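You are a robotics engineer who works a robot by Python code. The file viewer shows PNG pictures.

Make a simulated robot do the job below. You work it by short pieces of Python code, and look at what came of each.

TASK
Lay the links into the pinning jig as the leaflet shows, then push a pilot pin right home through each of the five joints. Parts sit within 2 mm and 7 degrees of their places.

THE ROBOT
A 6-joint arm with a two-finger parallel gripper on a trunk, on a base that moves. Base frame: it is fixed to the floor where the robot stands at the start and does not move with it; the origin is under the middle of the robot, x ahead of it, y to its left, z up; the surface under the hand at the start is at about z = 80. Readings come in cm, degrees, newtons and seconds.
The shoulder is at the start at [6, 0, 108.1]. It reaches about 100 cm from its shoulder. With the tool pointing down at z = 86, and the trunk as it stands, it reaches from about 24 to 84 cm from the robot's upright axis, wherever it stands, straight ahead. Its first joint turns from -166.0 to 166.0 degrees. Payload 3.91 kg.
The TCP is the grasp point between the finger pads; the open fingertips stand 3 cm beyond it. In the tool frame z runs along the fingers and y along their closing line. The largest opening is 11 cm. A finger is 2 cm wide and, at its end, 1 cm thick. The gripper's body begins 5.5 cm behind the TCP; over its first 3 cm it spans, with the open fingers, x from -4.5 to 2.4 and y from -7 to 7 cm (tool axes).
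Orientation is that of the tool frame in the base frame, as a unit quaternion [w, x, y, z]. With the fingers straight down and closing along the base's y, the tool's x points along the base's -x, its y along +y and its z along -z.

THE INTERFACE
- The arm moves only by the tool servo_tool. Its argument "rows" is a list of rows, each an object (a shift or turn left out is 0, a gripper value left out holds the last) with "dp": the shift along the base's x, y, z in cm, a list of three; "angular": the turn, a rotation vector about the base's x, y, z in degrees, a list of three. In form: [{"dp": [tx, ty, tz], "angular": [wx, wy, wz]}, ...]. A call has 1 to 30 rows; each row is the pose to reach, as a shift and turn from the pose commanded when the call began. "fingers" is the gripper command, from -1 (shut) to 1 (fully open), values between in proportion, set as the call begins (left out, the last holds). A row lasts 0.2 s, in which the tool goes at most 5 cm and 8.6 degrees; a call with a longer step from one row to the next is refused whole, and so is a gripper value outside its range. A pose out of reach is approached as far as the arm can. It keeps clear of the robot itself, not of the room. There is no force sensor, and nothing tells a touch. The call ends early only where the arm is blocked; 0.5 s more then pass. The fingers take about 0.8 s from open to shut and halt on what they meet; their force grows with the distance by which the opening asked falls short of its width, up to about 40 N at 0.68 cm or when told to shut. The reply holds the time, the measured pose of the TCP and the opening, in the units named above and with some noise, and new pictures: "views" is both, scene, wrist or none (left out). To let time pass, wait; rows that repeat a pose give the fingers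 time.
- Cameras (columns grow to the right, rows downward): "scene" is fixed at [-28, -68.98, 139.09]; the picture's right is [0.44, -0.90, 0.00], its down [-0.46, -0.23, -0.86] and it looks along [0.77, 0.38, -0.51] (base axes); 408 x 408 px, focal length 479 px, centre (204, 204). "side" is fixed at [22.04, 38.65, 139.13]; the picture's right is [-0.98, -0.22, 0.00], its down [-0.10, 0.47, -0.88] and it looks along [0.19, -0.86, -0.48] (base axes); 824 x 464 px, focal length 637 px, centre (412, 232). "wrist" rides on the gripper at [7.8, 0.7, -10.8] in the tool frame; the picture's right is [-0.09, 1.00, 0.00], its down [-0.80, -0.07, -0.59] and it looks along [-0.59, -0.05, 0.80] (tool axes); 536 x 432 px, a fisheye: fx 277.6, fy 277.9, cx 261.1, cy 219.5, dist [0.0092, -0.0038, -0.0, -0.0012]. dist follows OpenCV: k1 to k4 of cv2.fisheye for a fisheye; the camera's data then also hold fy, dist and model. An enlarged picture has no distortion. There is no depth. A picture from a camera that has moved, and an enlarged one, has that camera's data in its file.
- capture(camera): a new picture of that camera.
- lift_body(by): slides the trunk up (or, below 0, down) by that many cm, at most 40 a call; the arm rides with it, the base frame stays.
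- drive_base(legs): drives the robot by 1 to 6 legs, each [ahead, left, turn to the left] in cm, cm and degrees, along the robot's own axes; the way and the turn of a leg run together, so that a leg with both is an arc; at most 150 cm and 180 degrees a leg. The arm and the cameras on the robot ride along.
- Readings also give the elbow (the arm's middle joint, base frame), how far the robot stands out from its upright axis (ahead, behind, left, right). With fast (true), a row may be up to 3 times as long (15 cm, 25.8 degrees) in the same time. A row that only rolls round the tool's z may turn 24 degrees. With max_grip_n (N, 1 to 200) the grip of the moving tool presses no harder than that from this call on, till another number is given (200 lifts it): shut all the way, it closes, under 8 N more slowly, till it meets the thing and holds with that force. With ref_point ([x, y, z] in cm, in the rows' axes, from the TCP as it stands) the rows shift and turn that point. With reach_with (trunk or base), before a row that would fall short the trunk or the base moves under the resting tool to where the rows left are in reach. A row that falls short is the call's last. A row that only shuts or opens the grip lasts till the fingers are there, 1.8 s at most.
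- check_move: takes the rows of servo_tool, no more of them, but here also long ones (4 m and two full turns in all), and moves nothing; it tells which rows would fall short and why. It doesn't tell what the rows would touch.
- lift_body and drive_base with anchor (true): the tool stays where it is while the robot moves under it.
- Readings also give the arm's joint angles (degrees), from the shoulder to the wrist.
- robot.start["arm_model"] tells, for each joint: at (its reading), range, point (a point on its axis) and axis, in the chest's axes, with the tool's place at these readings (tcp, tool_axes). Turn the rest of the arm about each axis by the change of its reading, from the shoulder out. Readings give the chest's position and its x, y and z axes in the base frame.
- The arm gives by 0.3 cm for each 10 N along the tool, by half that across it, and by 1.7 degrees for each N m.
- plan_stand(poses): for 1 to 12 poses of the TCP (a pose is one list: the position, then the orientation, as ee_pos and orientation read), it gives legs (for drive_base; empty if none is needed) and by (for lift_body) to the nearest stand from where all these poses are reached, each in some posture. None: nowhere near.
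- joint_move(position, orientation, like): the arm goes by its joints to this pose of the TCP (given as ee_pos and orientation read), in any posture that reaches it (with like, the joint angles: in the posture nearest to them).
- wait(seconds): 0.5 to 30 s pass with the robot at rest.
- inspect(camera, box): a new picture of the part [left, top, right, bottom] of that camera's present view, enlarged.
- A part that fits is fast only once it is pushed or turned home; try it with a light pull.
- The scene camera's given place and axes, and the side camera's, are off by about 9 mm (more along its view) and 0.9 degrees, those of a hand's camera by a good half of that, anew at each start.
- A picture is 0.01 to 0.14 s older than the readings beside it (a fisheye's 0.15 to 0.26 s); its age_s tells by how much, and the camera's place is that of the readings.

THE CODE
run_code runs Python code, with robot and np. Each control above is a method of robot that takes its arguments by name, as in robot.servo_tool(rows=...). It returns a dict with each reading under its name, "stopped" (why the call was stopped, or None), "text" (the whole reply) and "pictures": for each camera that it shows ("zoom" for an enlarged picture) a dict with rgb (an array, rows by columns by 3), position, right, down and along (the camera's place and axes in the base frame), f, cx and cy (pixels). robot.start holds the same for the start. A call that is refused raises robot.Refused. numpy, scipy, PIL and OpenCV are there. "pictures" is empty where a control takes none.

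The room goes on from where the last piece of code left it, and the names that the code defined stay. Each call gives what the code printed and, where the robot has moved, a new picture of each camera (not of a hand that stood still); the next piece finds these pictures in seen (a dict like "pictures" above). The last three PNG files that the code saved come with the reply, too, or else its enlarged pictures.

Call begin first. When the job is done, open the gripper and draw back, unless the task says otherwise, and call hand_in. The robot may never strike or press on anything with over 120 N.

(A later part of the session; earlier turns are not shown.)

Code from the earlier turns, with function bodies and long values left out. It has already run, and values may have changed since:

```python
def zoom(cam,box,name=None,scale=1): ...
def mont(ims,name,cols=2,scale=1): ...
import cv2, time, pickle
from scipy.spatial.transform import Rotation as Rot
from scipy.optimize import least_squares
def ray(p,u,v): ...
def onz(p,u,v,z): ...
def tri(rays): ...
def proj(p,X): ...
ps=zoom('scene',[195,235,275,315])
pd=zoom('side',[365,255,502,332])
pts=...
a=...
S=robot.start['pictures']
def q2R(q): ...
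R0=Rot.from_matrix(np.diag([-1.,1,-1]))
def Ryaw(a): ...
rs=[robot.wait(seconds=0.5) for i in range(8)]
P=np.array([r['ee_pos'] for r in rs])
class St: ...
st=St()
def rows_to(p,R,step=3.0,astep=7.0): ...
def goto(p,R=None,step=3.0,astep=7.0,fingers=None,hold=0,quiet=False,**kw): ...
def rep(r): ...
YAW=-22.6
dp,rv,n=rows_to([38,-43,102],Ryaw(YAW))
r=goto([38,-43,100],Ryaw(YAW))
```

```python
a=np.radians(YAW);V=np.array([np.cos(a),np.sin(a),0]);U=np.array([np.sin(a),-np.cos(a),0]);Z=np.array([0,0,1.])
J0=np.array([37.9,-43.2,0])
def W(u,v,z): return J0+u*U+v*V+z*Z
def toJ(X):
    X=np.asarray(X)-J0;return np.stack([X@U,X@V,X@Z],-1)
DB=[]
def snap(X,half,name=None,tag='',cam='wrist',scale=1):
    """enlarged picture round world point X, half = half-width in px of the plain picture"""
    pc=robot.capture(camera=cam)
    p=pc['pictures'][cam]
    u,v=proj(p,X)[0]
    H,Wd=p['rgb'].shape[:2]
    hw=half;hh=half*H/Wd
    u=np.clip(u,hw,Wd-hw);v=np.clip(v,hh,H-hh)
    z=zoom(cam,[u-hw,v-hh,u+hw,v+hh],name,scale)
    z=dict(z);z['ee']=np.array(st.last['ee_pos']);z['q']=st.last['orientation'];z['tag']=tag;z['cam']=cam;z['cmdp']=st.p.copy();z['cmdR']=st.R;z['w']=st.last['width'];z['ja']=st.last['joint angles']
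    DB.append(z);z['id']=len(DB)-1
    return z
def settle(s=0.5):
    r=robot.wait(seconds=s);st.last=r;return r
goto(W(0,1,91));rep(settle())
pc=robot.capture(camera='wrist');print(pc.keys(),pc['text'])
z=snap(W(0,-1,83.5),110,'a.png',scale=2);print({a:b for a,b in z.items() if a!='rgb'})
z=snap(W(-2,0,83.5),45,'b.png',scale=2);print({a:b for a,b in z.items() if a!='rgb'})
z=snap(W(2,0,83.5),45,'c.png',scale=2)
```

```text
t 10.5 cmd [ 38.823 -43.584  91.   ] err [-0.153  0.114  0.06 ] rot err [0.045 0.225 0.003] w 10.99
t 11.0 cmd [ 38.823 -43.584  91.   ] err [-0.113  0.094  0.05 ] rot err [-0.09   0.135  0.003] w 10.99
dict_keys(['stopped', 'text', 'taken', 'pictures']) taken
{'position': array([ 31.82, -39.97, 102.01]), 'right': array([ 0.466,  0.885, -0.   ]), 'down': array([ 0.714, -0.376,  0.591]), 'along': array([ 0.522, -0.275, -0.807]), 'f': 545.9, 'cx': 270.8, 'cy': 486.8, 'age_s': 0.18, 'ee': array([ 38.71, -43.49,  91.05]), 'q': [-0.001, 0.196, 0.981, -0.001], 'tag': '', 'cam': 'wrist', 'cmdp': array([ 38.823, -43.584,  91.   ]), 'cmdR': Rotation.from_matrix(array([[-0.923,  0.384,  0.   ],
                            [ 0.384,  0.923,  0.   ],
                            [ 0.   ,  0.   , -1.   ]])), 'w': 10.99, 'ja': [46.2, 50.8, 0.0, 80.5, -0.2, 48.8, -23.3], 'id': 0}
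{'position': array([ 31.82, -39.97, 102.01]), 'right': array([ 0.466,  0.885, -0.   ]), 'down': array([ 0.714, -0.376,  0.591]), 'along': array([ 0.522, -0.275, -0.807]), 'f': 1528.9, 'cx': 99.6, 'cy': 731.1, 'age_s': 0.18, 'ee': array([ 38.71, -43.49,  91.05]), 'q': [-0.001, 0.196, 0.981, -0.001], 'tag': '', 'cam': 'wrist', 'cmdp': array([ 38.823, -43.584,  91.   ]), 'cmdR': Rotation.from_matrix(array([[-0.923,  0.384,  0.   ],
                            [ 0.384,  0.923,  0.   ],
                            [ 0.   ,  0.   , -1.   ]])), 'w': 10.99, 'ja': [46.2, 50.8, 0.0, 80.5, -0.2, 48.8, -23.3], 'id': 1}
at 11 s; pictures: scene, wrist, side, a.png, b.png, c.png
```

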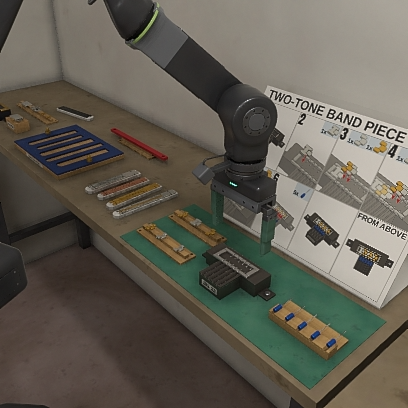

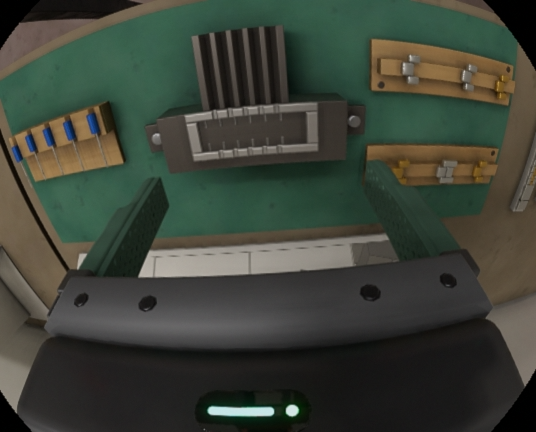

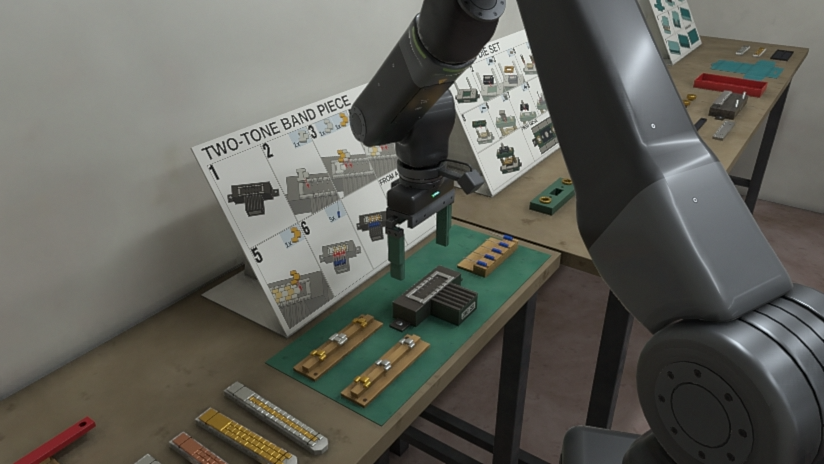

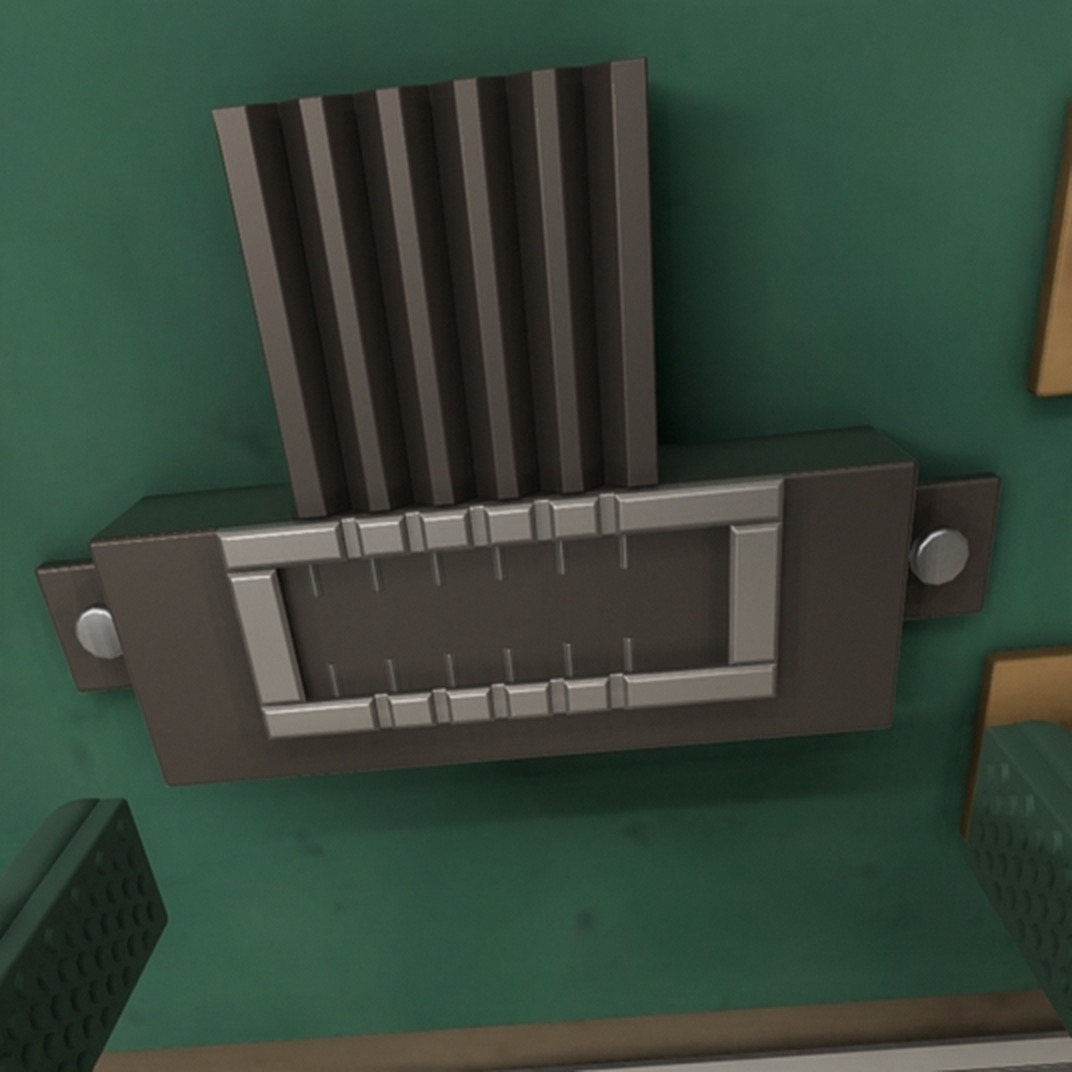

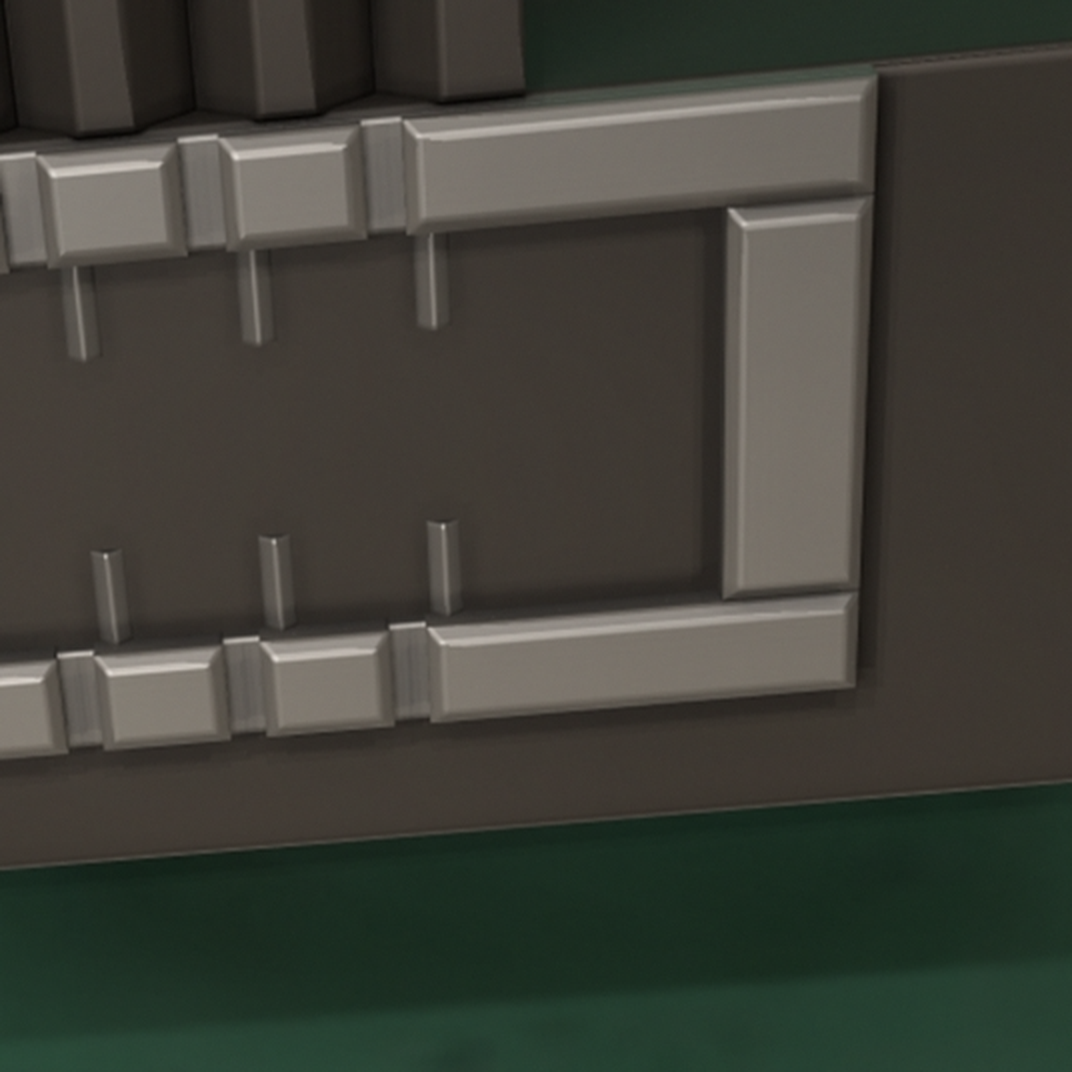

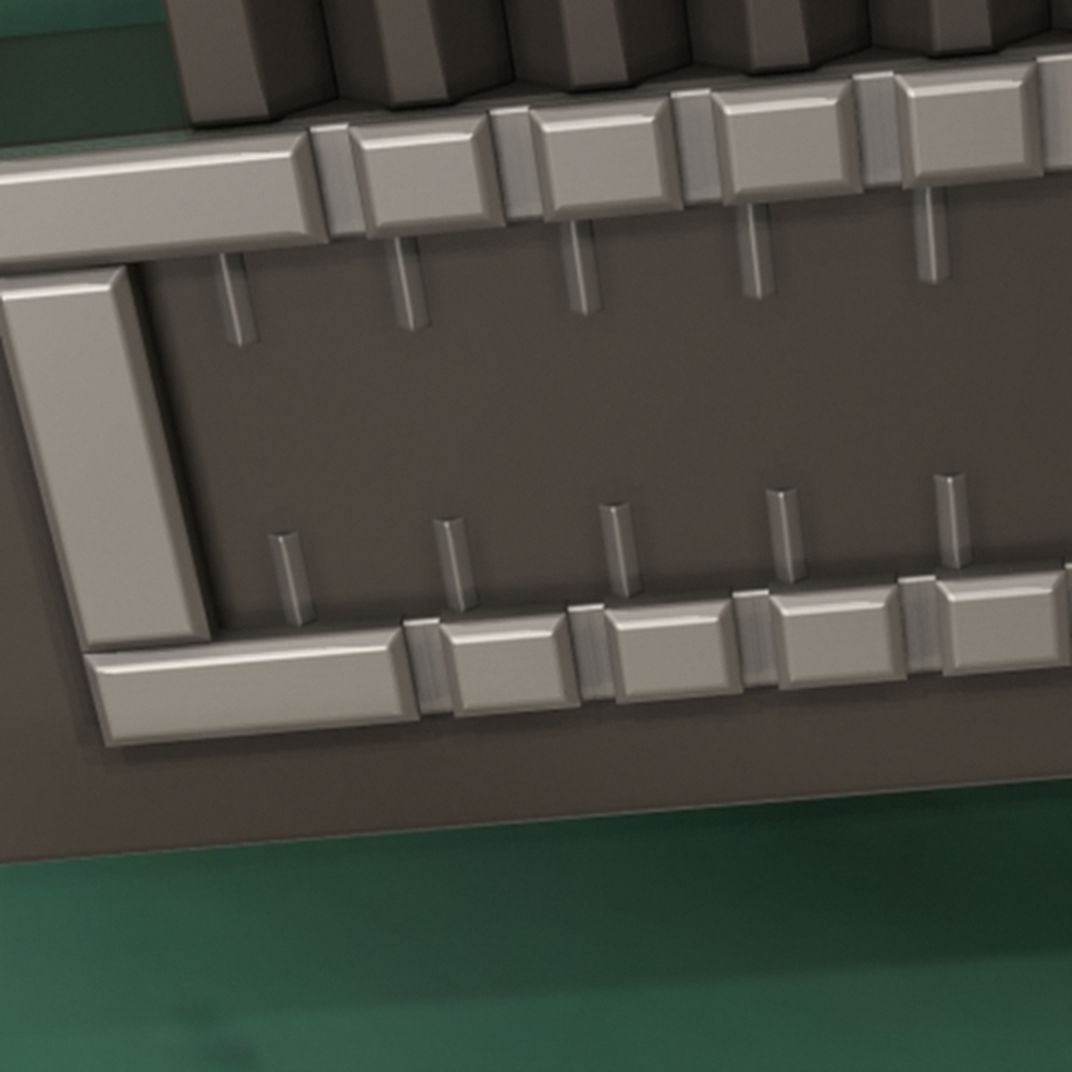

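```python
goto(W(0,1,95));goto(W(-15,4,92));rep(settle())
z=snap(W(-15,0,81.5),115,'a.png',scale=2)
zA=z
z=snap(W(-15.5,3,82),45,'b.png',scale=2)
z=snap(W(-11,-3.5,82),45,'c.png',scale=2)
```

```text
t 12.3 cmd [ 38.823 -43.584  95.   ] err [-0.013 -0.076  0.13 ] rot err [-0.09   0.135  0.003] w 10.99
t 14.0 cmd [ 47.357 -30.889  92.   ] err [-0.067  0.139 -0.07 ] rot err [-0.067  0.247  0.003] w 10.99
t 14.5 cmd [ 47.357 -30.889  92.   ] err [-0.217  0.079 -0.1  ] rot err [0.045 0.225 0.003] w 10.99
at 14 s; pictures: scene, wrist, side, a.png, b.png, c.png
```

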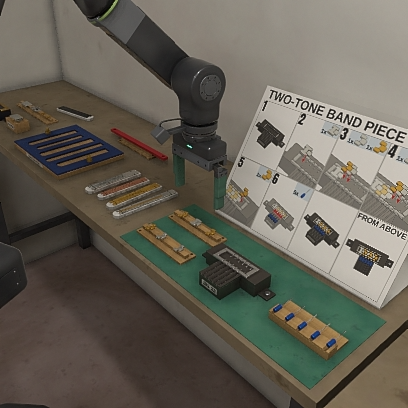

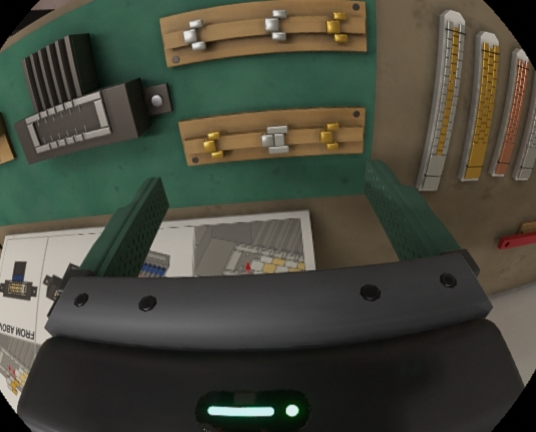

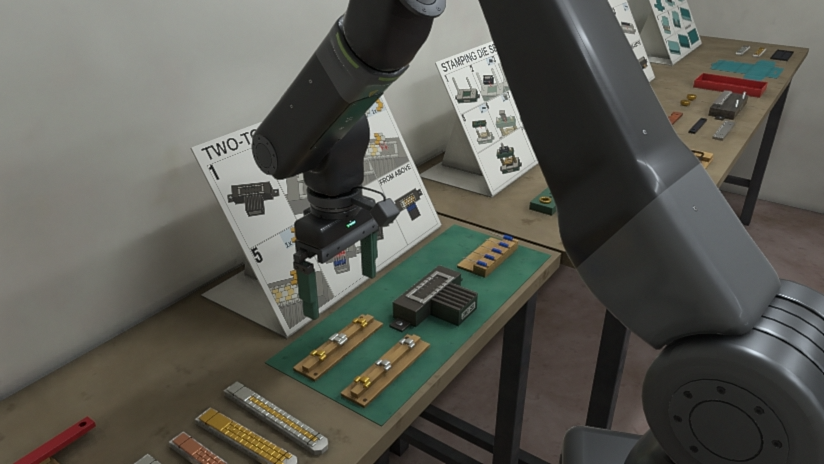

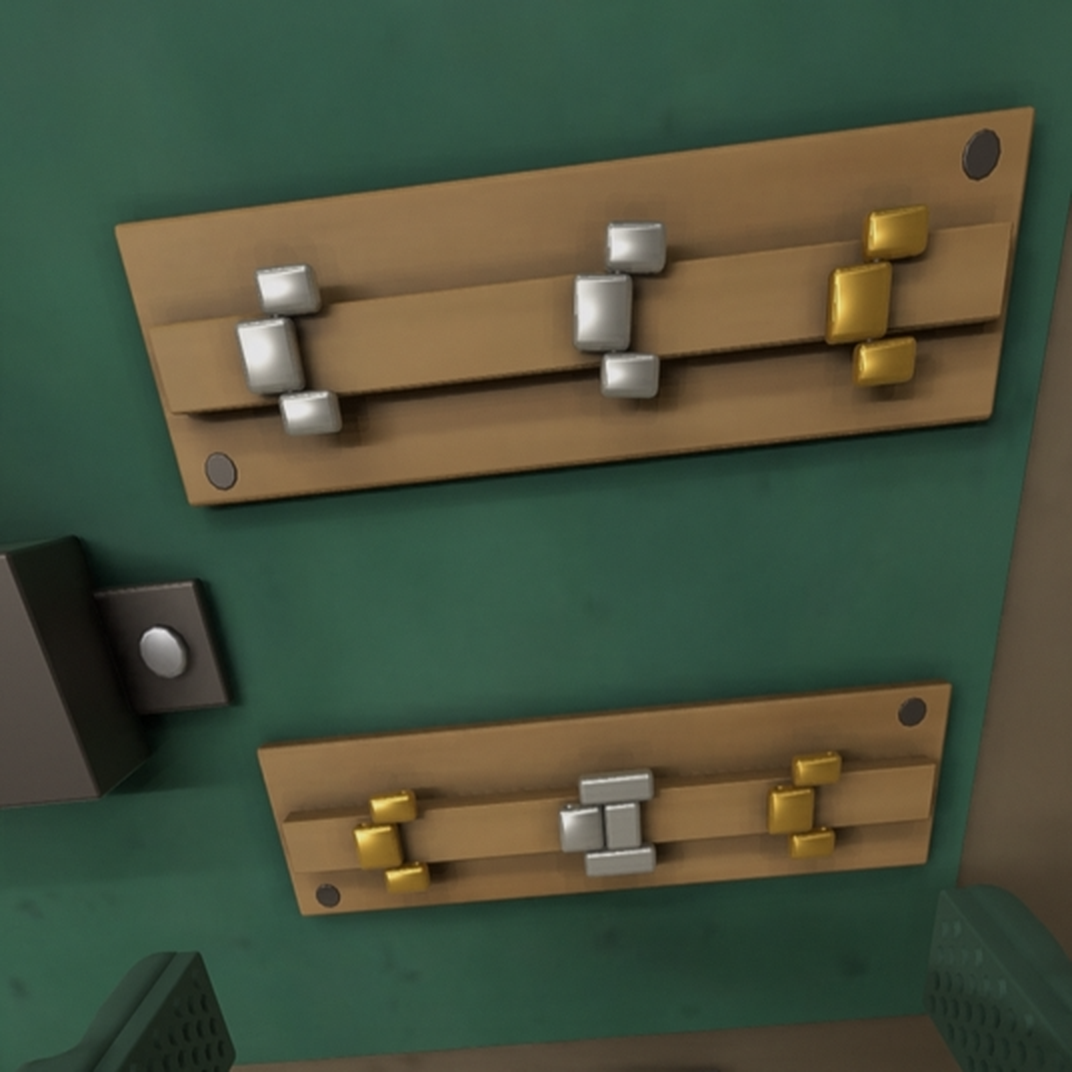

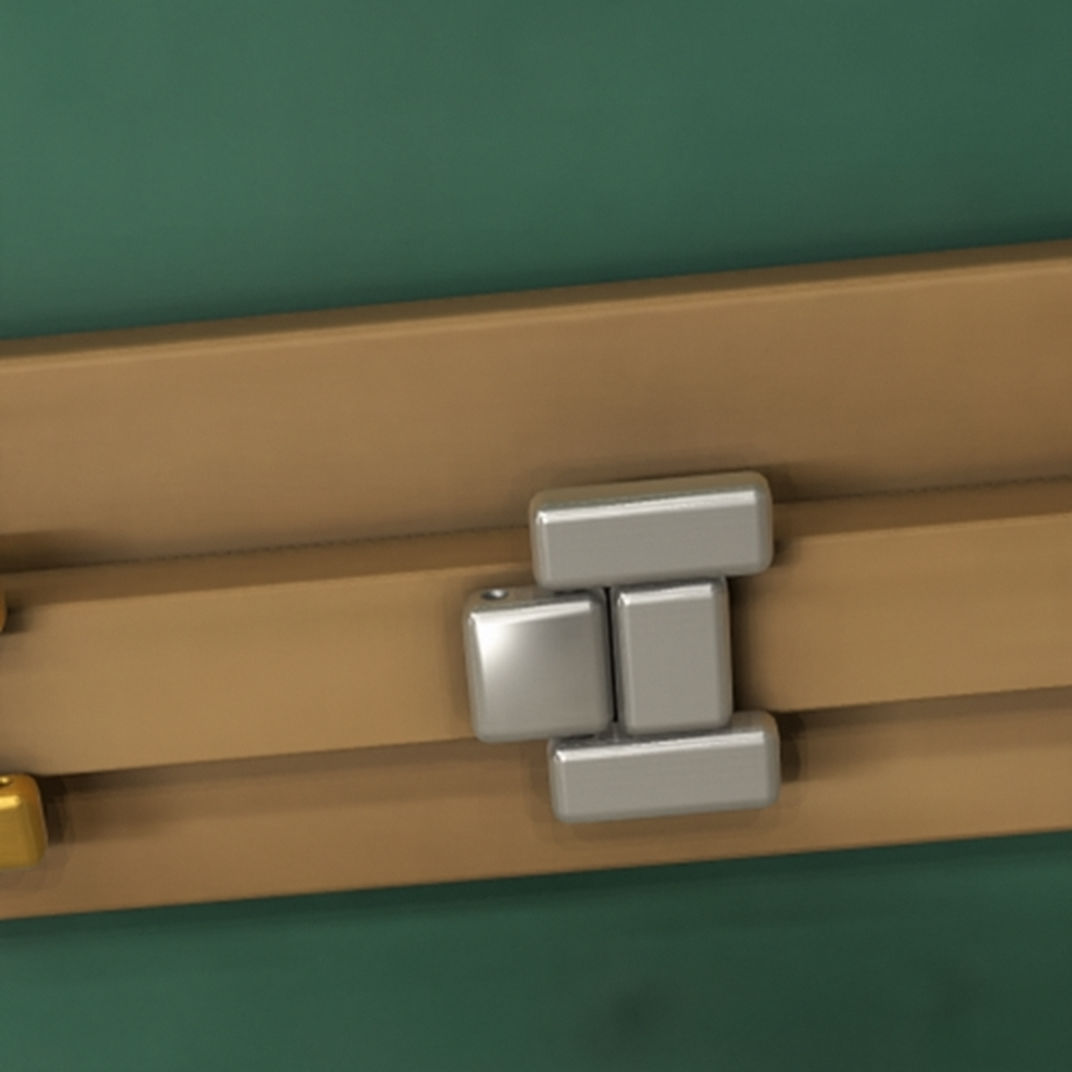

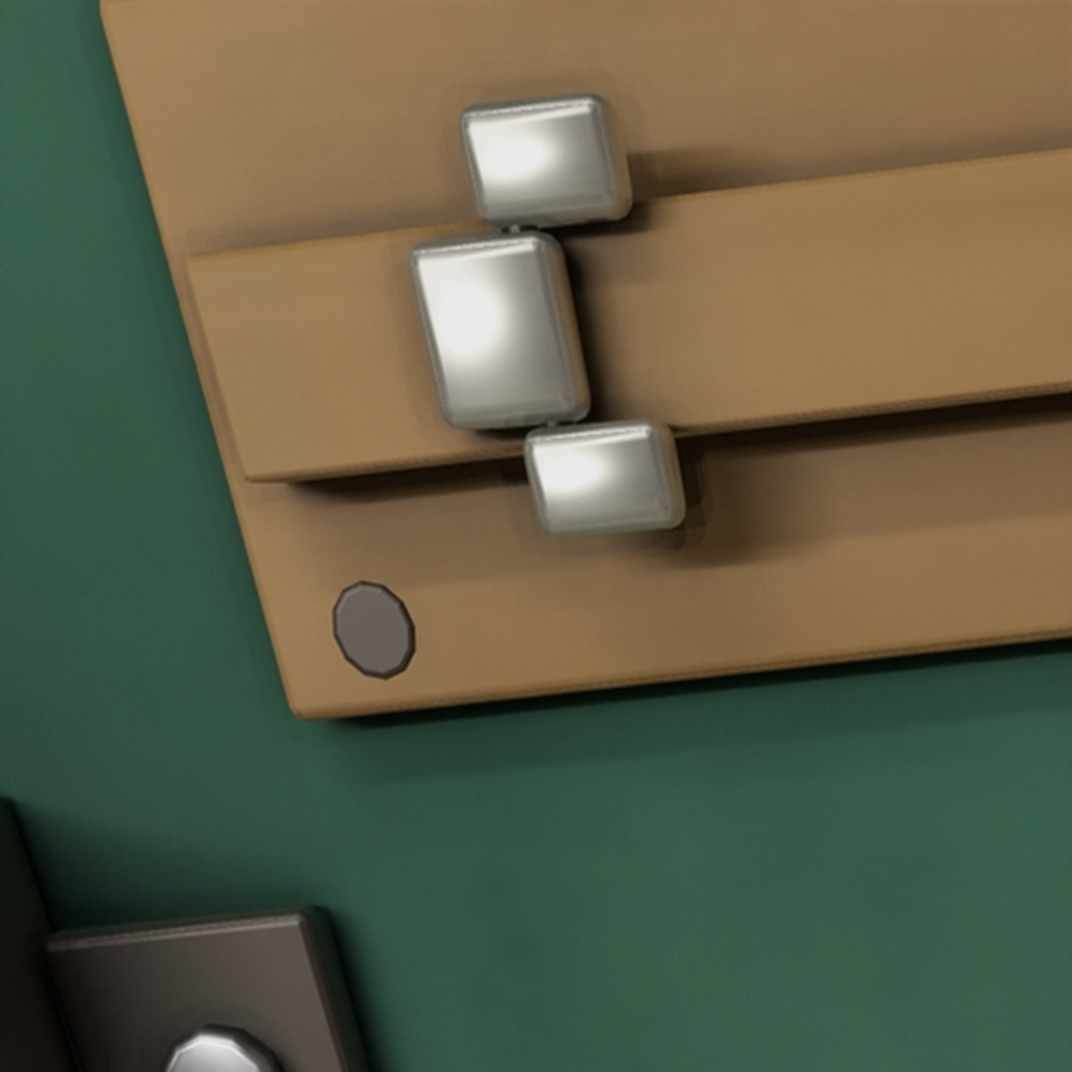

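```python
for i in range(4): rep(settle())
dots=[onz(zA,u/2,v/2,80.8) for u,v in [(221,471),(981,154),(328,895),(912,711)]]
print(toJ(np.array(dots)))
def find_dot(z,X,rad=0.3):
    img=z['rgb'].astype(float)
    u,v=proj(z,X)[0]
    d=(np.array(X)-z['position'])@z['along'];rp=rad*z['f']/d
    sat=(img[...,0]-img[...,2])/(img.sum(2)/3+1)
    sat=cv2.GaussianBlur(sat,(0,0),1.0)
    grn=cv2.GaussianBlur(img[...,1]-img[...,0],(0,0),1.0)
    m=((sat<0.45)&(grn<2)).astype(np.uint8)
    n,lab,stt,cen=cv2.connectedComponentsWithStats(m)
    best=None
    for i in range(1,n):
        A=stt[i,4]
        if A<0.3*np.pi*rp**2 or A>2.5*np.pi*rp**2: continue
        dd=np.hypot(cen[i,0]-u,cen[i,1]-v)
        if dd>4*rp: continue
        cs,_=cv2.findContours((lab==i).astype(np.uint8),cv2.RETR_EXTERNAL,cv2.CHAIN_APPROX_NONE)
        c=max(cs,key=len)
        if len(c)<10: continue
        e=cv2.fitEllipse(c);fill=A/(np.pi*(e[1][0]+1)*(e[1][1]+1)/4)
        if abs(fill-1)>0.08: continue
        if best is None or dd<best[0]: best=(dd,cen[i]+0.5,fill)
    return None if best is None else best[1]
ims=[]
for X in dots:
    z=snap(X,45);c=find_dot(z,X);print(c,proj(z,X))
    im=z['rgb'].copy()
    if c is not None: cv2.circle(im,(int(c[0]),int(c[1])),3,(255,0,0),-1)
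    ims.append(im)
mont(ims,'a.png')
```

```text
t 15.0 cmd [ 47.357 -30.889  92.   ] err [-0.217  0.079 -0.1  ] rot err [0.045 0.225 0.003] w 10.99
t 15.5 cmd [ 47.357 -30.889  92.   ] err [-0.217  0.079 -0.1  ] rot err [0.045 0.225 0.003] w 10.99
t 16.0 cmd [ 47.357 -30.889  92.   ] err [-0.217  0.079 -0.1  ] rot err [0.045 0.225 0.003] w 10.99
t 16.5 cmd [ 47.357 -30.889  92.   ] err [-0.217  0.079 -0.1  ] rot err [0.045 0.225 0.003] w 10.99
[[ -9.045  -3.548  80.8  ]
 [-22.982  -6.697  80.8  ]
 [ -9.057   5.289  80.8  ]
 [-23.001   2.161  80.8  ]]
[302.81 310.52] [[303.775 310.424]]
[255.488 125.958] [[255.154 125.503]]
[282.254 285.004] [[283.175 283.554]]
[236.165 295.931] [[235.898 294.654]]
at 17 s; pictures: scene, wrist, side, a.png
```

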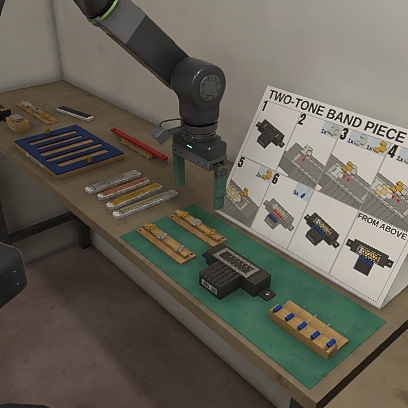

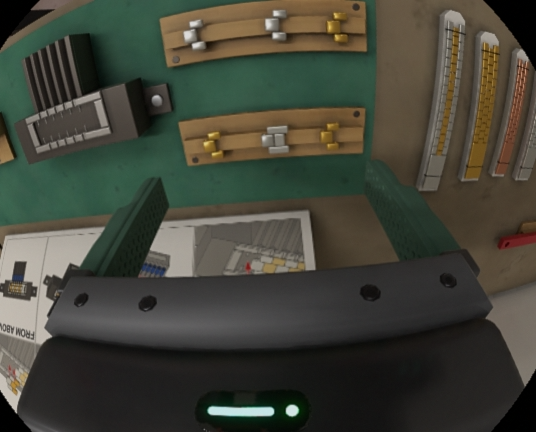

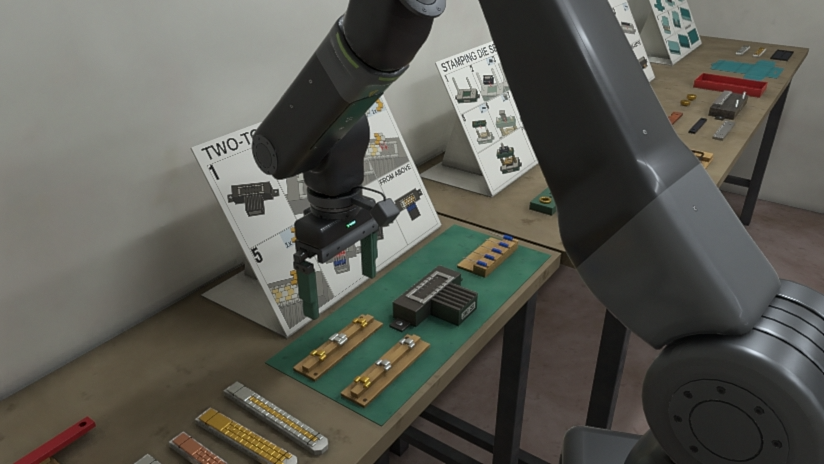

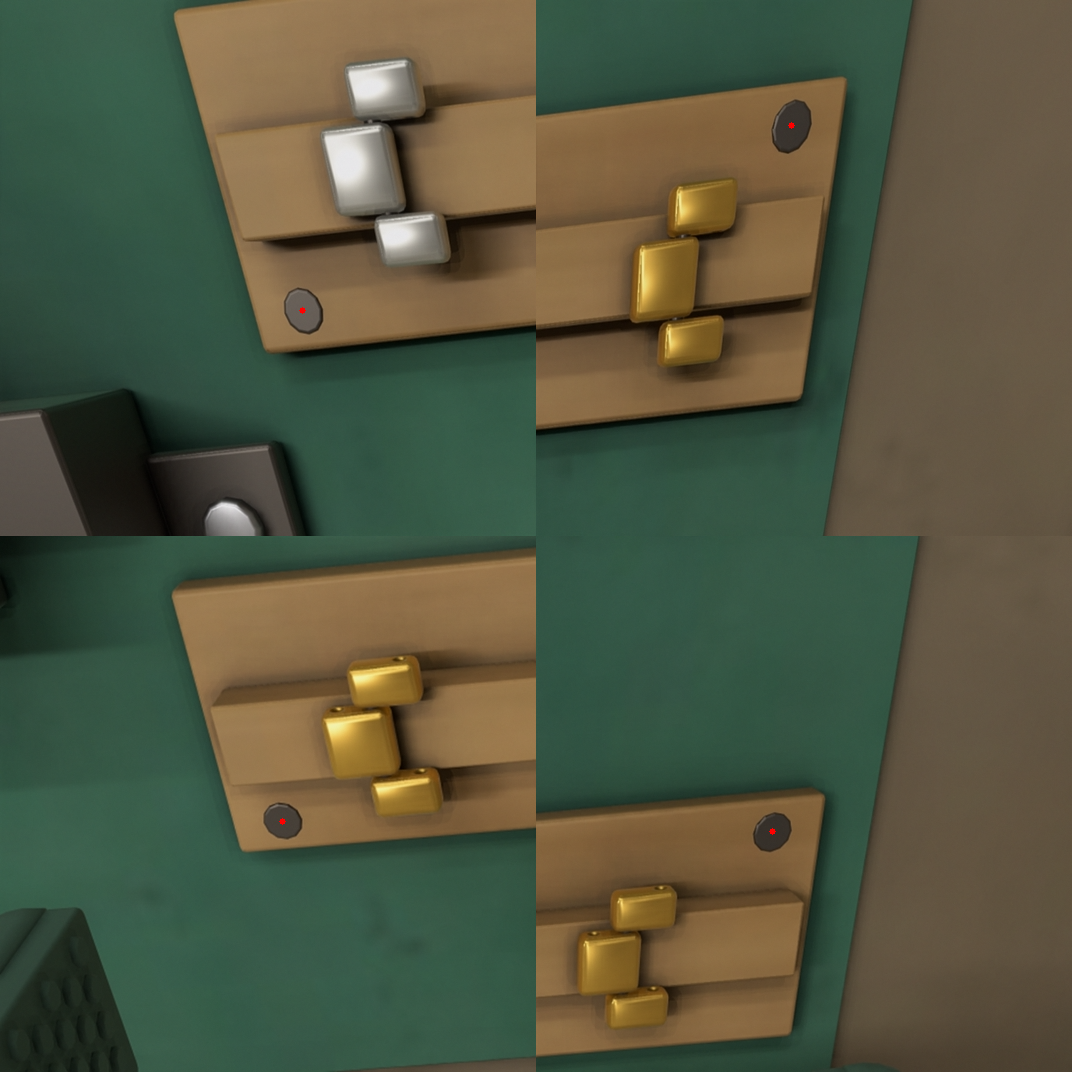

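```python
OBS=[]
def vis(p,X):
    u,v=proj(p,X)[0]
    return 25<u<510 and 12<v<245
def collect(tag):
    settle(0.7)
    p=robot.capture(camera='wrist')['pictures']['wrist'];n=0
    for i,X in enumerate(dots):
        if not vis(p,X): continue
        z=snap(X,45,tag=tag);c=find_dot(z,X)
        if c is not None: OBS.append((tag,i,z['id'],c));n+=1
    print(tag,n,toJ(np.array(st.last['ee_pos'])-st.p+J0))
def Rj(yaw,tu=0,tv=0):
    return Rot.from_rotvec(U*tu+V*tv,degrees=True)*Ryaw(YAW+yaw)
collect('c0')
poses=[(-15,1,91,0,0,0),(-10,0,97,0,0,0),(-20,0,96,-45,0,0),(-19,0,91,-90,0,0),(-14,-1,90,-90,0,0),(-9,0,90,-90,0,0),(-16,0,97,-90,0,0),(-16,0,93,-90,0,18),(-16,-2,93,-90,-15,0),
(-16,0,94,0,-18,0),(-16,0,94,0,0,15),(-14,0,94,45,0,0),(-13,0,91,90,0,0),(-18,-1,90,90,0,0),(-22,0,91,90,0,0),(-16,0,97,90,0,0),(-16,0,93,90,0,-18)]
for k,(u,v,zz,y,tu,tv) in enumerate(poses):
    goto(W(u,v,zz),Rj(y,tu,tv),quiet=True);collect('c%d'%(k+1))
```

```text
c0 3 [ 0.011 -0.231 -0.1  ]
c1 4 [ 0.006 -0.136 -0.1  ]
c2 4 [ 0.062  0.066 -0.02 ]
c3 4 [ 0.071 -0.161  0.07 ]
c4 4 [ 0.005 -0.14  -0.08 ]
c5 4 [ 0.036 -0.036  0.02 ]
c6 2 [-0.139 -0.165  0.09 ]
c7 4 [0.015 0.019 0.12 ]
c8 3 [ 0.134  0.046 -0.09 ]
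c9 3 [0.01  0.002 0.06 ]
c10 4 [-0.012 -0.047 -0.01 ]
c11 3 [0.078 0.023 0.18 ]
c12 4 [-0.075 -0.118  0.08 ]
c13 4 [-0.042 -0.154  0.06 ]
c14 4 [ 0.003 -0.003  0.13 ]
c15 2 [-0.075 -0.155 -0.12 ]
c16 4 [-0.011 -0.231  0.07 ]
c17 3 [-0.07  -0.114 -0.12 ]
at 51 s; pictures: scene, wrist, side, 246_zoom.png, 248_zoom.png, 250_zoom.png
```

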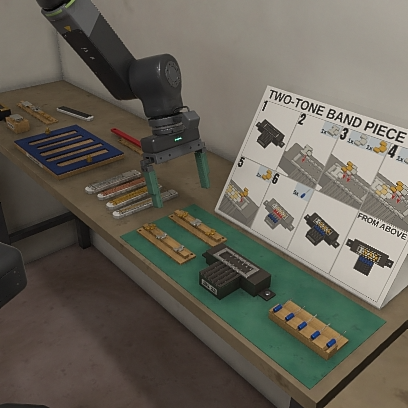

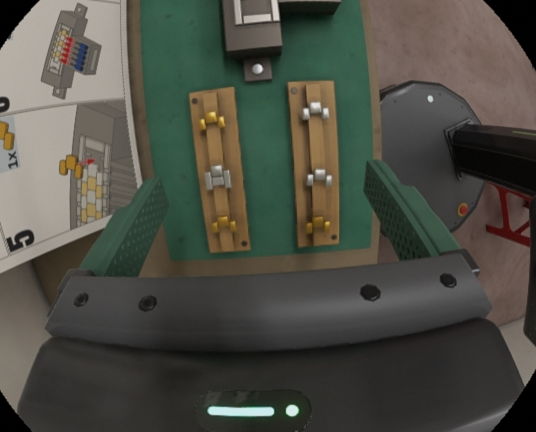

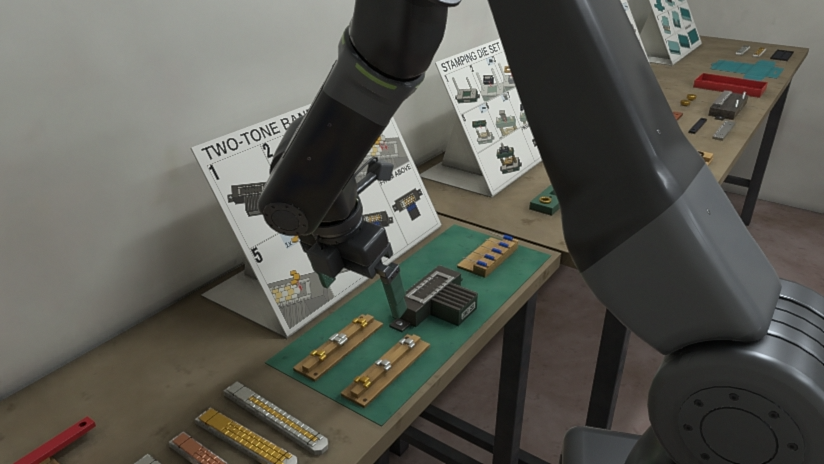

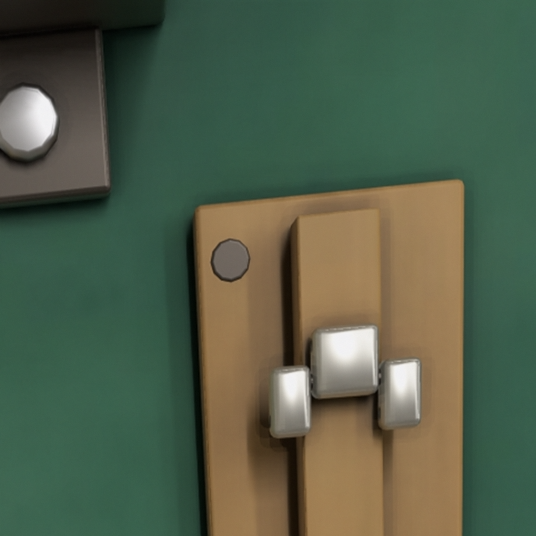

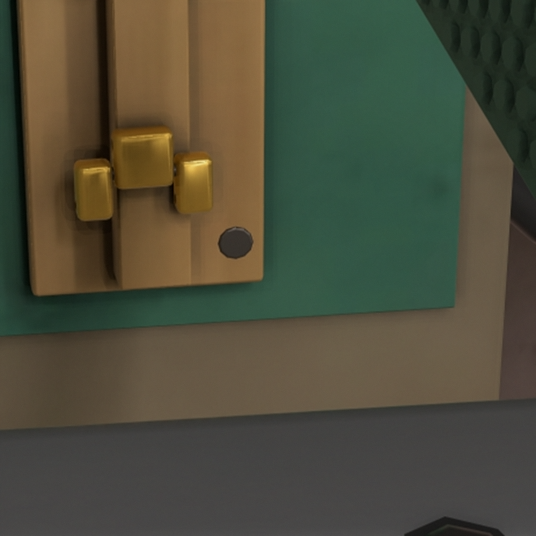

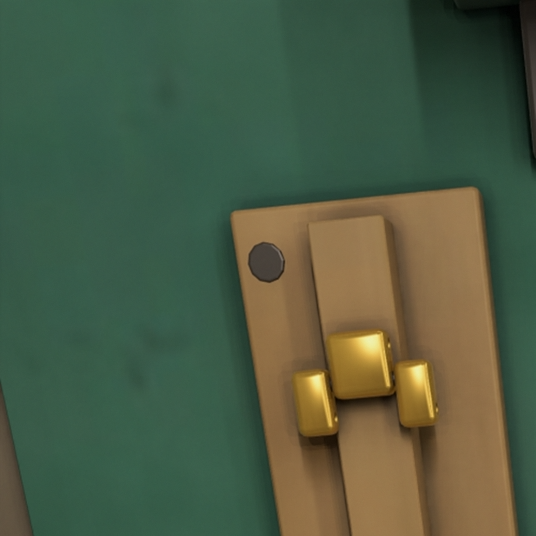

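```python
def camR(z):
    M=np.stack([z['right'],z['down'],z['along']],1);u,s,vt=np.linalg.svd(M);return u@vt
def corr(z,x):
    M=camR(z);c=dict(z)
    c['position']=np.array(z['position'])+M@x[:3]
    M2=M@Rot.from_rotvec(x[3:6],degrees=True).as_matrix()
    c['right'],c['down'],c['along']=M2.T
    return c
def res(x):
    out=[]
    for tag,i,k,c in OBS:
        z=corr(DB[k],x[:6]);X=x[6+3*i:9+3*i]
        d=(X-z['position'])@z['along']
        out.append((proj(z,X)[0]-c)*d/z['f'])
    return np.concatenate(out)
x0=np.r_[np.zeros(6),np.concatenate(dots)]
s=least_squares(res,x0,loss='soft_l1',f_scale=0.03)
print(s.x[:6]);print(toJ(s.x[6:].reshape(4,3)))
r=res(s.x).reshape(-1,2);print('rms cm',r.std(),'before',res(x0).std())
for t in dict.fromkeys(o[0] for o in OBS):
    print(t,np.round(10*r[[k for k,o in enumerate(OBS) if o[0]==t]],2).tolist())
print(np.sqrt(np.diag(np.linalg.inv(s.jac.T@s.jac)))*r.std())
HX=s.x[:6].copy();dots=list(s.x[6:].reshape(4,3))
# nominal mount in tool frame
Ms=[];ts=[]
for z in DB:
    Rt=q2R(z['q']).as_matrix();Ms.append(Rt.T@camR(z));ts.append(Rt.T@(z['position']-z['ee']))
Mn=Rot.from_matrix(np.array(Ms)).mean().as_matrix();tn=np.mean(ts,0);print(Mn,tn,np.std(ts,0))
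```

```text
[-0.032  0.008  0.97  -0.044 -0.369 -0.017]
[[ -9.091  -2.995  80.965]
 [-22.504  -5.967  80.909]
 [ -9.048   5.553  80.913]
 [-22.489   2.548  80.946]]
rms cm 0.06195047278674516 before 0.4000812229337631
c0 [[-0.1, 0.12], [-0.07, 0.4], [0.18, 0.21]]
c1 [[-0.64, 0.98], [-0.47, 0.86], [-0.54, 1.19], [-0.36, 1.07]]
c2 [[-0.15, 0.95], [-0.09, 0.82], [-0.4, 1.2], [0.04, 1.1]]
c3 [[0.38, 0.66], [0.26, 0.99], [0.36, 0.66], [0.05, 0.88]]
c4 [[-0.27, -0.09], [-0.06, 0.01], [-0.15, -0.17], [-0.18, 0.19]]
c5 [[-0.78, 0.02], [-0.77, -0.43], [-0.37, 0.05], [-0.38, -0.28]]
c6 [[0.42, -0.49], [0.18, -0.44]]
c7 [[1.23, 0.07], [1.16, 0.27], [1.4, -0.02], [1.05, 0.18]]
c8 [[-0.98, -0.88], [-0.63, -0.71], [-0.85, -0.96]]
c9 [[0.17, -0.65], [0.14, -1.03], [0.51, -1.05]]
c10 [[-0.15, -0.54], [-0.13, -0.43], [-0.18, -0.36], [-0.14, -0.4]]
c11 [[-0.25, -0.16], [-0.39, -0.0], [-0.37, -0.04]]
c12 [[0.96, -0.51], [0.97, -0.56], [0.51, -0.5], [0.89, -0.49]]
c13 [[0.83, 1.45], [0.3, 0.17], [1.26, 0.92], [0.83, 0.13]]
c14 [[0.04, 0.06], [-0.22, -0.58], [0.01, -0.19], [-0.03, -0.48]]
c15 [[0.65, 0.55], [0.62, 0.74]]
c16 [[-0.61, -0.41], [-0.69, -0.8], [-0.93, -0.67], [-0.61, -0.66]]
c17 [[0.65, 1.0], [0.43, 0.37], [0.56, 0.83]]
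[0.115 0.127 0.111 0.236 0.247 0.279 0.045 0.048 0.158 0.045 0.048 0.162 0.055 0.07  0.189 0.039 0.042 0.16 ]
[[-0.088 -0.801 -0.592]
 [ 0.996 -0.071 -0.053]
 [-0.    -0.594  0.804]] [  7.769   0.668 -10.923] [0.086 0.087 0.07 ]
at 51 s; pictures: none, as the robot has not moved
```

```python
def toolR(z): return camR(z)@Mn.T
def alt(z,mode):
    c=dict(z)
    if mode=='ee': c['position']=z['ee']+toolR(z)@tn
    if mode=='eeq':
        Rt=q2R(z['q']).as_matrix();c['position']=z['ee']+Rt@tn;c['right'],c['down'],c['along']=(Rt@Mn).T
    if mode=='cmd':
        Rt=z['cmdR'].as_matrix();c['position']=z['cmdp']+Rt@tn;c['right'],c['down'],c['along']=(Rt@Mn).T
    return c
for mode in ['cam','ee','eeq','cmd']:
    AL={k:alt(DB[k],mode) for _,_,k,_ in OBS}
    def res(x):
        out=[]
        for tag,i,k,c in OBS:
            z=corr(AL[k],x[:6]);X=x[6+3*i:9+3*i]
            d=(X-z['position'])@z['along']
            out.append((proj(z,X)[0]-c)*d/z['f'])
        return np.concatenate(out)
    s=least_squares(res,x0);print(mode,res(s.x).std(),s.x[:6]);print(toJ(s.x[6:].reshape(4,3)))
seen_t=set()
for tag,i,k,c in OBS:
    if tag in seen_t: continue
    seen_t.add(tag);z=DB[k]
    pc=z['position']-toolR(z)@tn
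    print(tag,'ee-cmd',toJ(z['ee']-z['cmdp']+J0),'camtcp-cmd',toJ(pc-z['cmdp']+J0),'rot cam',(Rot.from_matrix(toolR(z))*z['cmdR'].inv()).as_rotvec(degrees=True),'rot q',(q2R(z['q'])*z['cmdR'].inv()).as_rotvec(degrees=True))
```

```text
cam 0.06138736070738839 [-0.039  0.016  0.987  0.    -0.347 -0.001]
[[ -9.067  -3.001  80.891]
 [-22.504  -5.973  80.889]
 [ -9.035   5.553  80.854]
 [-22.486   2.542  80.922]]
ee 0.041855642799289675 [-0.017 -0.078  1.229  0.12  -0.318 -0.14 ]
[[ -9.132  -3.022  80.743]
 [-22.5    -6.01   80.734]
 [ -9.141   5.458  80.732]
 [-22.505   2.461  80.754]]
eeq 0.04149066418092408 [-0.008 -0.063  1.219  0.143 -0.345 -0.149]
[[ -9.124  -3.026  80.751]
 [-22.502  -6.011  80.732]
 [ -9.132   5.456  80.731]
 [-22.504   2.468  80.742]]
cmd 0.07150897892301042 [-0.056 -0.107  0.926 -0.295 -0.148 -0.233]
[[ -9.102  -2.905  80.906]
 [-22.531  -5.977  80.907]
 [ -9.142   5.607  80.932]
 [-22.572   2.545  80.921]]
c0 ee-cmd [ 0.011 -0.231 -0.1  ] camtcp-cmd [ 0.024 -0.152 -0.146] rot cam [ 0.044  0.172 -0.079] rot q [0.045 0.225 0.003]
c1 ee-cmd [ 0.006 -0.136 -0.1  ] camtcp-cmd [-0.017 -0.191 -0.151] rot cam [ 0.093  0.265 -0.109] rot q [0.045 0.225 0.003]
c2 ee-cmd [ 0.062  0.066 -0.02 ] camtcp-cmd [ 0.087 -0.033 -0.144] rot cam [ 0.028  0.323 -0.075] rot q [0.045 0.225 0.003]
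c3 ee-cmd [ 0.071 -0.161  0.07 ] camtcp-cmd [-0.07  -0.101  0.136] rot cam [ 0.03   0.167 -0.015] rot q [ 0.064  0.095 -0.066]
c4 ee-cmd [ 0.005 -0.14  -0.08 ] camtcp-cmd [ 0.005 -0.012 -0.001] rot cam [-0.063 -0.089 -0.136] rot q [-0.095 -0.064 -0.147]
c5 ee-cmd [ 0.036 -0.036  0.02 ] camtcp-cmd [0.101 0.039 0.023] rot cam [-0.145 -0.178 -0.068] rot q [-0.095 -0.064 -0.147]
c6 ee-cmd [-0.139 -0.165  0.09 ] camtcp-cmd [-0.075 -0.126  0.184] rot cam [-0.107 -0.09  -0.202] rot q [-0.095 -0.064 -0.147]
c7 ee-cmd [0.015 0.019 0.12 ] camtcp-cmd [ 0.036 -0.012  0.017] rot cam [-0.035 -0.075 -0.234] rot q [-0.095 -0.064 -0.147]
c8 ee-cmd [ 0.134  0.046 -0.09 ] camtcp-cmd [0.178 0.215 0.002] rot cam [-0.008 -0.247 -0.126] rot q [ 0.059 -0.185 -0.301]
c9 ee-cmd [0.01  0.002 0.06 ] camtcp-cmd [ 0.184 -0.019 -0.011] rot cam [ 0.224 -0.006  0.138] rot q [ 0.146 -0.113  0.117]
c10 ee-cmd [-0.012 -0.047 -0.01 ] camtcp-cmd [0.014 0.005 0.06 ] rot cam [ 0.093  0.123 -0.091] rot q [ 0.068  0.181 -0.064]
c11 ee-cmd [0.078 0.023 0.18 ] camtcp-cmd [-0.055  0.049  0.121] rot cam [-0.225  0.14   0.048] rot q [-0.204  0.119 -0.084]
c12 ee-cmd [-0.075 -0.118  0.08 ] camtcp-cmd [0.002 0.038 0.067] rot cam [ 0.154  0.126 -0.027] rot q [ 0.068  0.247 -0.027]
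c13 ee-cmd [-0.042 -0.154  0.06 ] camtcp-cmd [ 0.083 -0.014  0.177] rot cam [-0.133 -0.101  0.169] rot q [-0.159  0.032  0.012]
c14 ee-cmd [ 0.003 -0.003  0.13 ] camtcp-cmd [ 0.031 -0.013  0.137] rot cam [-0.213 -0.082  0.06 ] rot q [-0.159  0.032  0.012]
c15 ee-cmd [-0.075 -0.155 -0.12 ] camtcp-cmd [ 0.003 -0.056 -0.129] rot cam [-0.143 -0.011  0.02 ] rot q [-0.191 -0.127  0.012]
c16 ee-cmd [-0.011 -0.231  0.07 ] camtcp-cmd [ 0.002 -0.162  0.104] rot cam [-0.134 -0.054  0.034] rot q [-0.191 -0.127  0.012]
c17 ee-cmd [-0.07  -0.114 -0.12 ] camtcp-cmd [ 0.145 -0.054  0.04 ] rot cam [ 0.157  0.014 -0.135] rot q [ 0.181  0.095 -0.045]
at 51 s; pictures: none, as the robot has not moved
```

```python
def toolpose(z):
    Rc=Rot.from_matrix(toolR(z));Rq=q2R(z['q'])
    Rt=Rot.concatenate([Rc,Rq]).mean().as_matrix()
    p=0.7*z['ee']+0.3*(z['position']-toolR(z)@tn)
    return p,Rt
tags=list(dict.fromkeys(o[0] for o in OBS))
TP={k:toolpose(DB[k]) for _,_,k,_ in OBS}
def camfrom(z,p,Rt,x):
    c=dict(z);c['position']=p+Rt@(tn+x[:3]);c['right'],c['down'],c['along']=(Rt@Mn@Rot.from_rotvec(x[3:6],degrees=True).as_matrix()).T
    return c
def res(x):
    out=[];e=x[18:].reshape(-1,6)
    for tag,i,k,c in OBS:
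        p,Rt=TP[k];ee=e[tags.index(tag)]
        z=camfrom(DB[k],p+ee[:3],Rot.from_rotvec(ee[3:],degrees=True).as_matrix()@Rt,x[:6]);X=x[6+3*i:9+3*i]
        out.append((proj(z,X)[0]-c)/0.6)
    return np.concatenate(out+[(e/np.array([.04]*3+[.06]*3)).ravel()])
s=least_squares(res,np.r_[x0,np.zeros(6*len(tags))])
r=s.fun;n=2*len(OBS);print('px rms',r[:n].std()*0.6,'pose',s.x[18:].reshape(-1,6).std(0))
print(s.x[:6],np.sqrt(np.diag(np.linalg.inv(s.jac.T@s.jac)))[:18]);print(toJ(s.x[6:18].reshape(4,3)))
HX=s.x[:6].copy();dots=list(s.x[6:18].reshape(4,3))
def cal(z):
    p,Rt=toolpose(z);c=camfrom(z,p,Rt,HX);c['tp']=p;c['tR']=Rt;return c
def intool(z): return camfrom(z,np.zeros(3),np.eye(3),HX)
print('cam in tool',tn+HX[:3])
goto(W(-16,0,97),Rj(90),quiet=True)
goto(W(0,0,97),Rj(90),quiet=True)
def grip(w,hold=5,**kw):
    f=float(np.clip(w/11*2-1,-1,1))
    r=robot.servo_tool(rows=[{'dp':[0,0,0]}]*hold,fingers=f,**kw);st.last=r;return r['width']
def snapT(Xt,half,name=None,scale=1,tag=''):
    Rt=q2R(st.last['orientation']).as_matrix()
    return snap(np.array(st.last['ee_pos'])+Rt@np.array(Xt),half,name,tag=tag,scale=scale)
FZ=[]
for w in (6,2.6,0.8,0):
    print(grip(w));settle()
    z=snapT([0,0,2],70 if w>3 else 45);FZ.append(z);print(z['w'])
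mont([z['rgb'] for z in FZ],'a.png',2,1.3)
```

```text
px rms 0.17754105116059266 pose [0.027 0.025 0.043 0.011 0.013 0.025]
[-0.63  -0.083  0.976  0.059 -0.333 -0.063] [0.027 0.028 0.073 0.051 0.089 0.122 0.021 0.021 0.081 0.024 0.025 0.081 0.025 0.025 0.082 0.021 0.022 0.081]
[[ -9.107  -3.018  80.766]
 [-22.505  -6.     80.756]
 [ -9.097   5.487  80.753]
 [-22.5     2.497  80.759]]
cam in tool [ 7.139  0.585 -9.947]
6.07
6.07
2.62
2.62
0.86
0.86
0.01
0.01
at 63 s; pictures: scene, wrist, side, a.png
```

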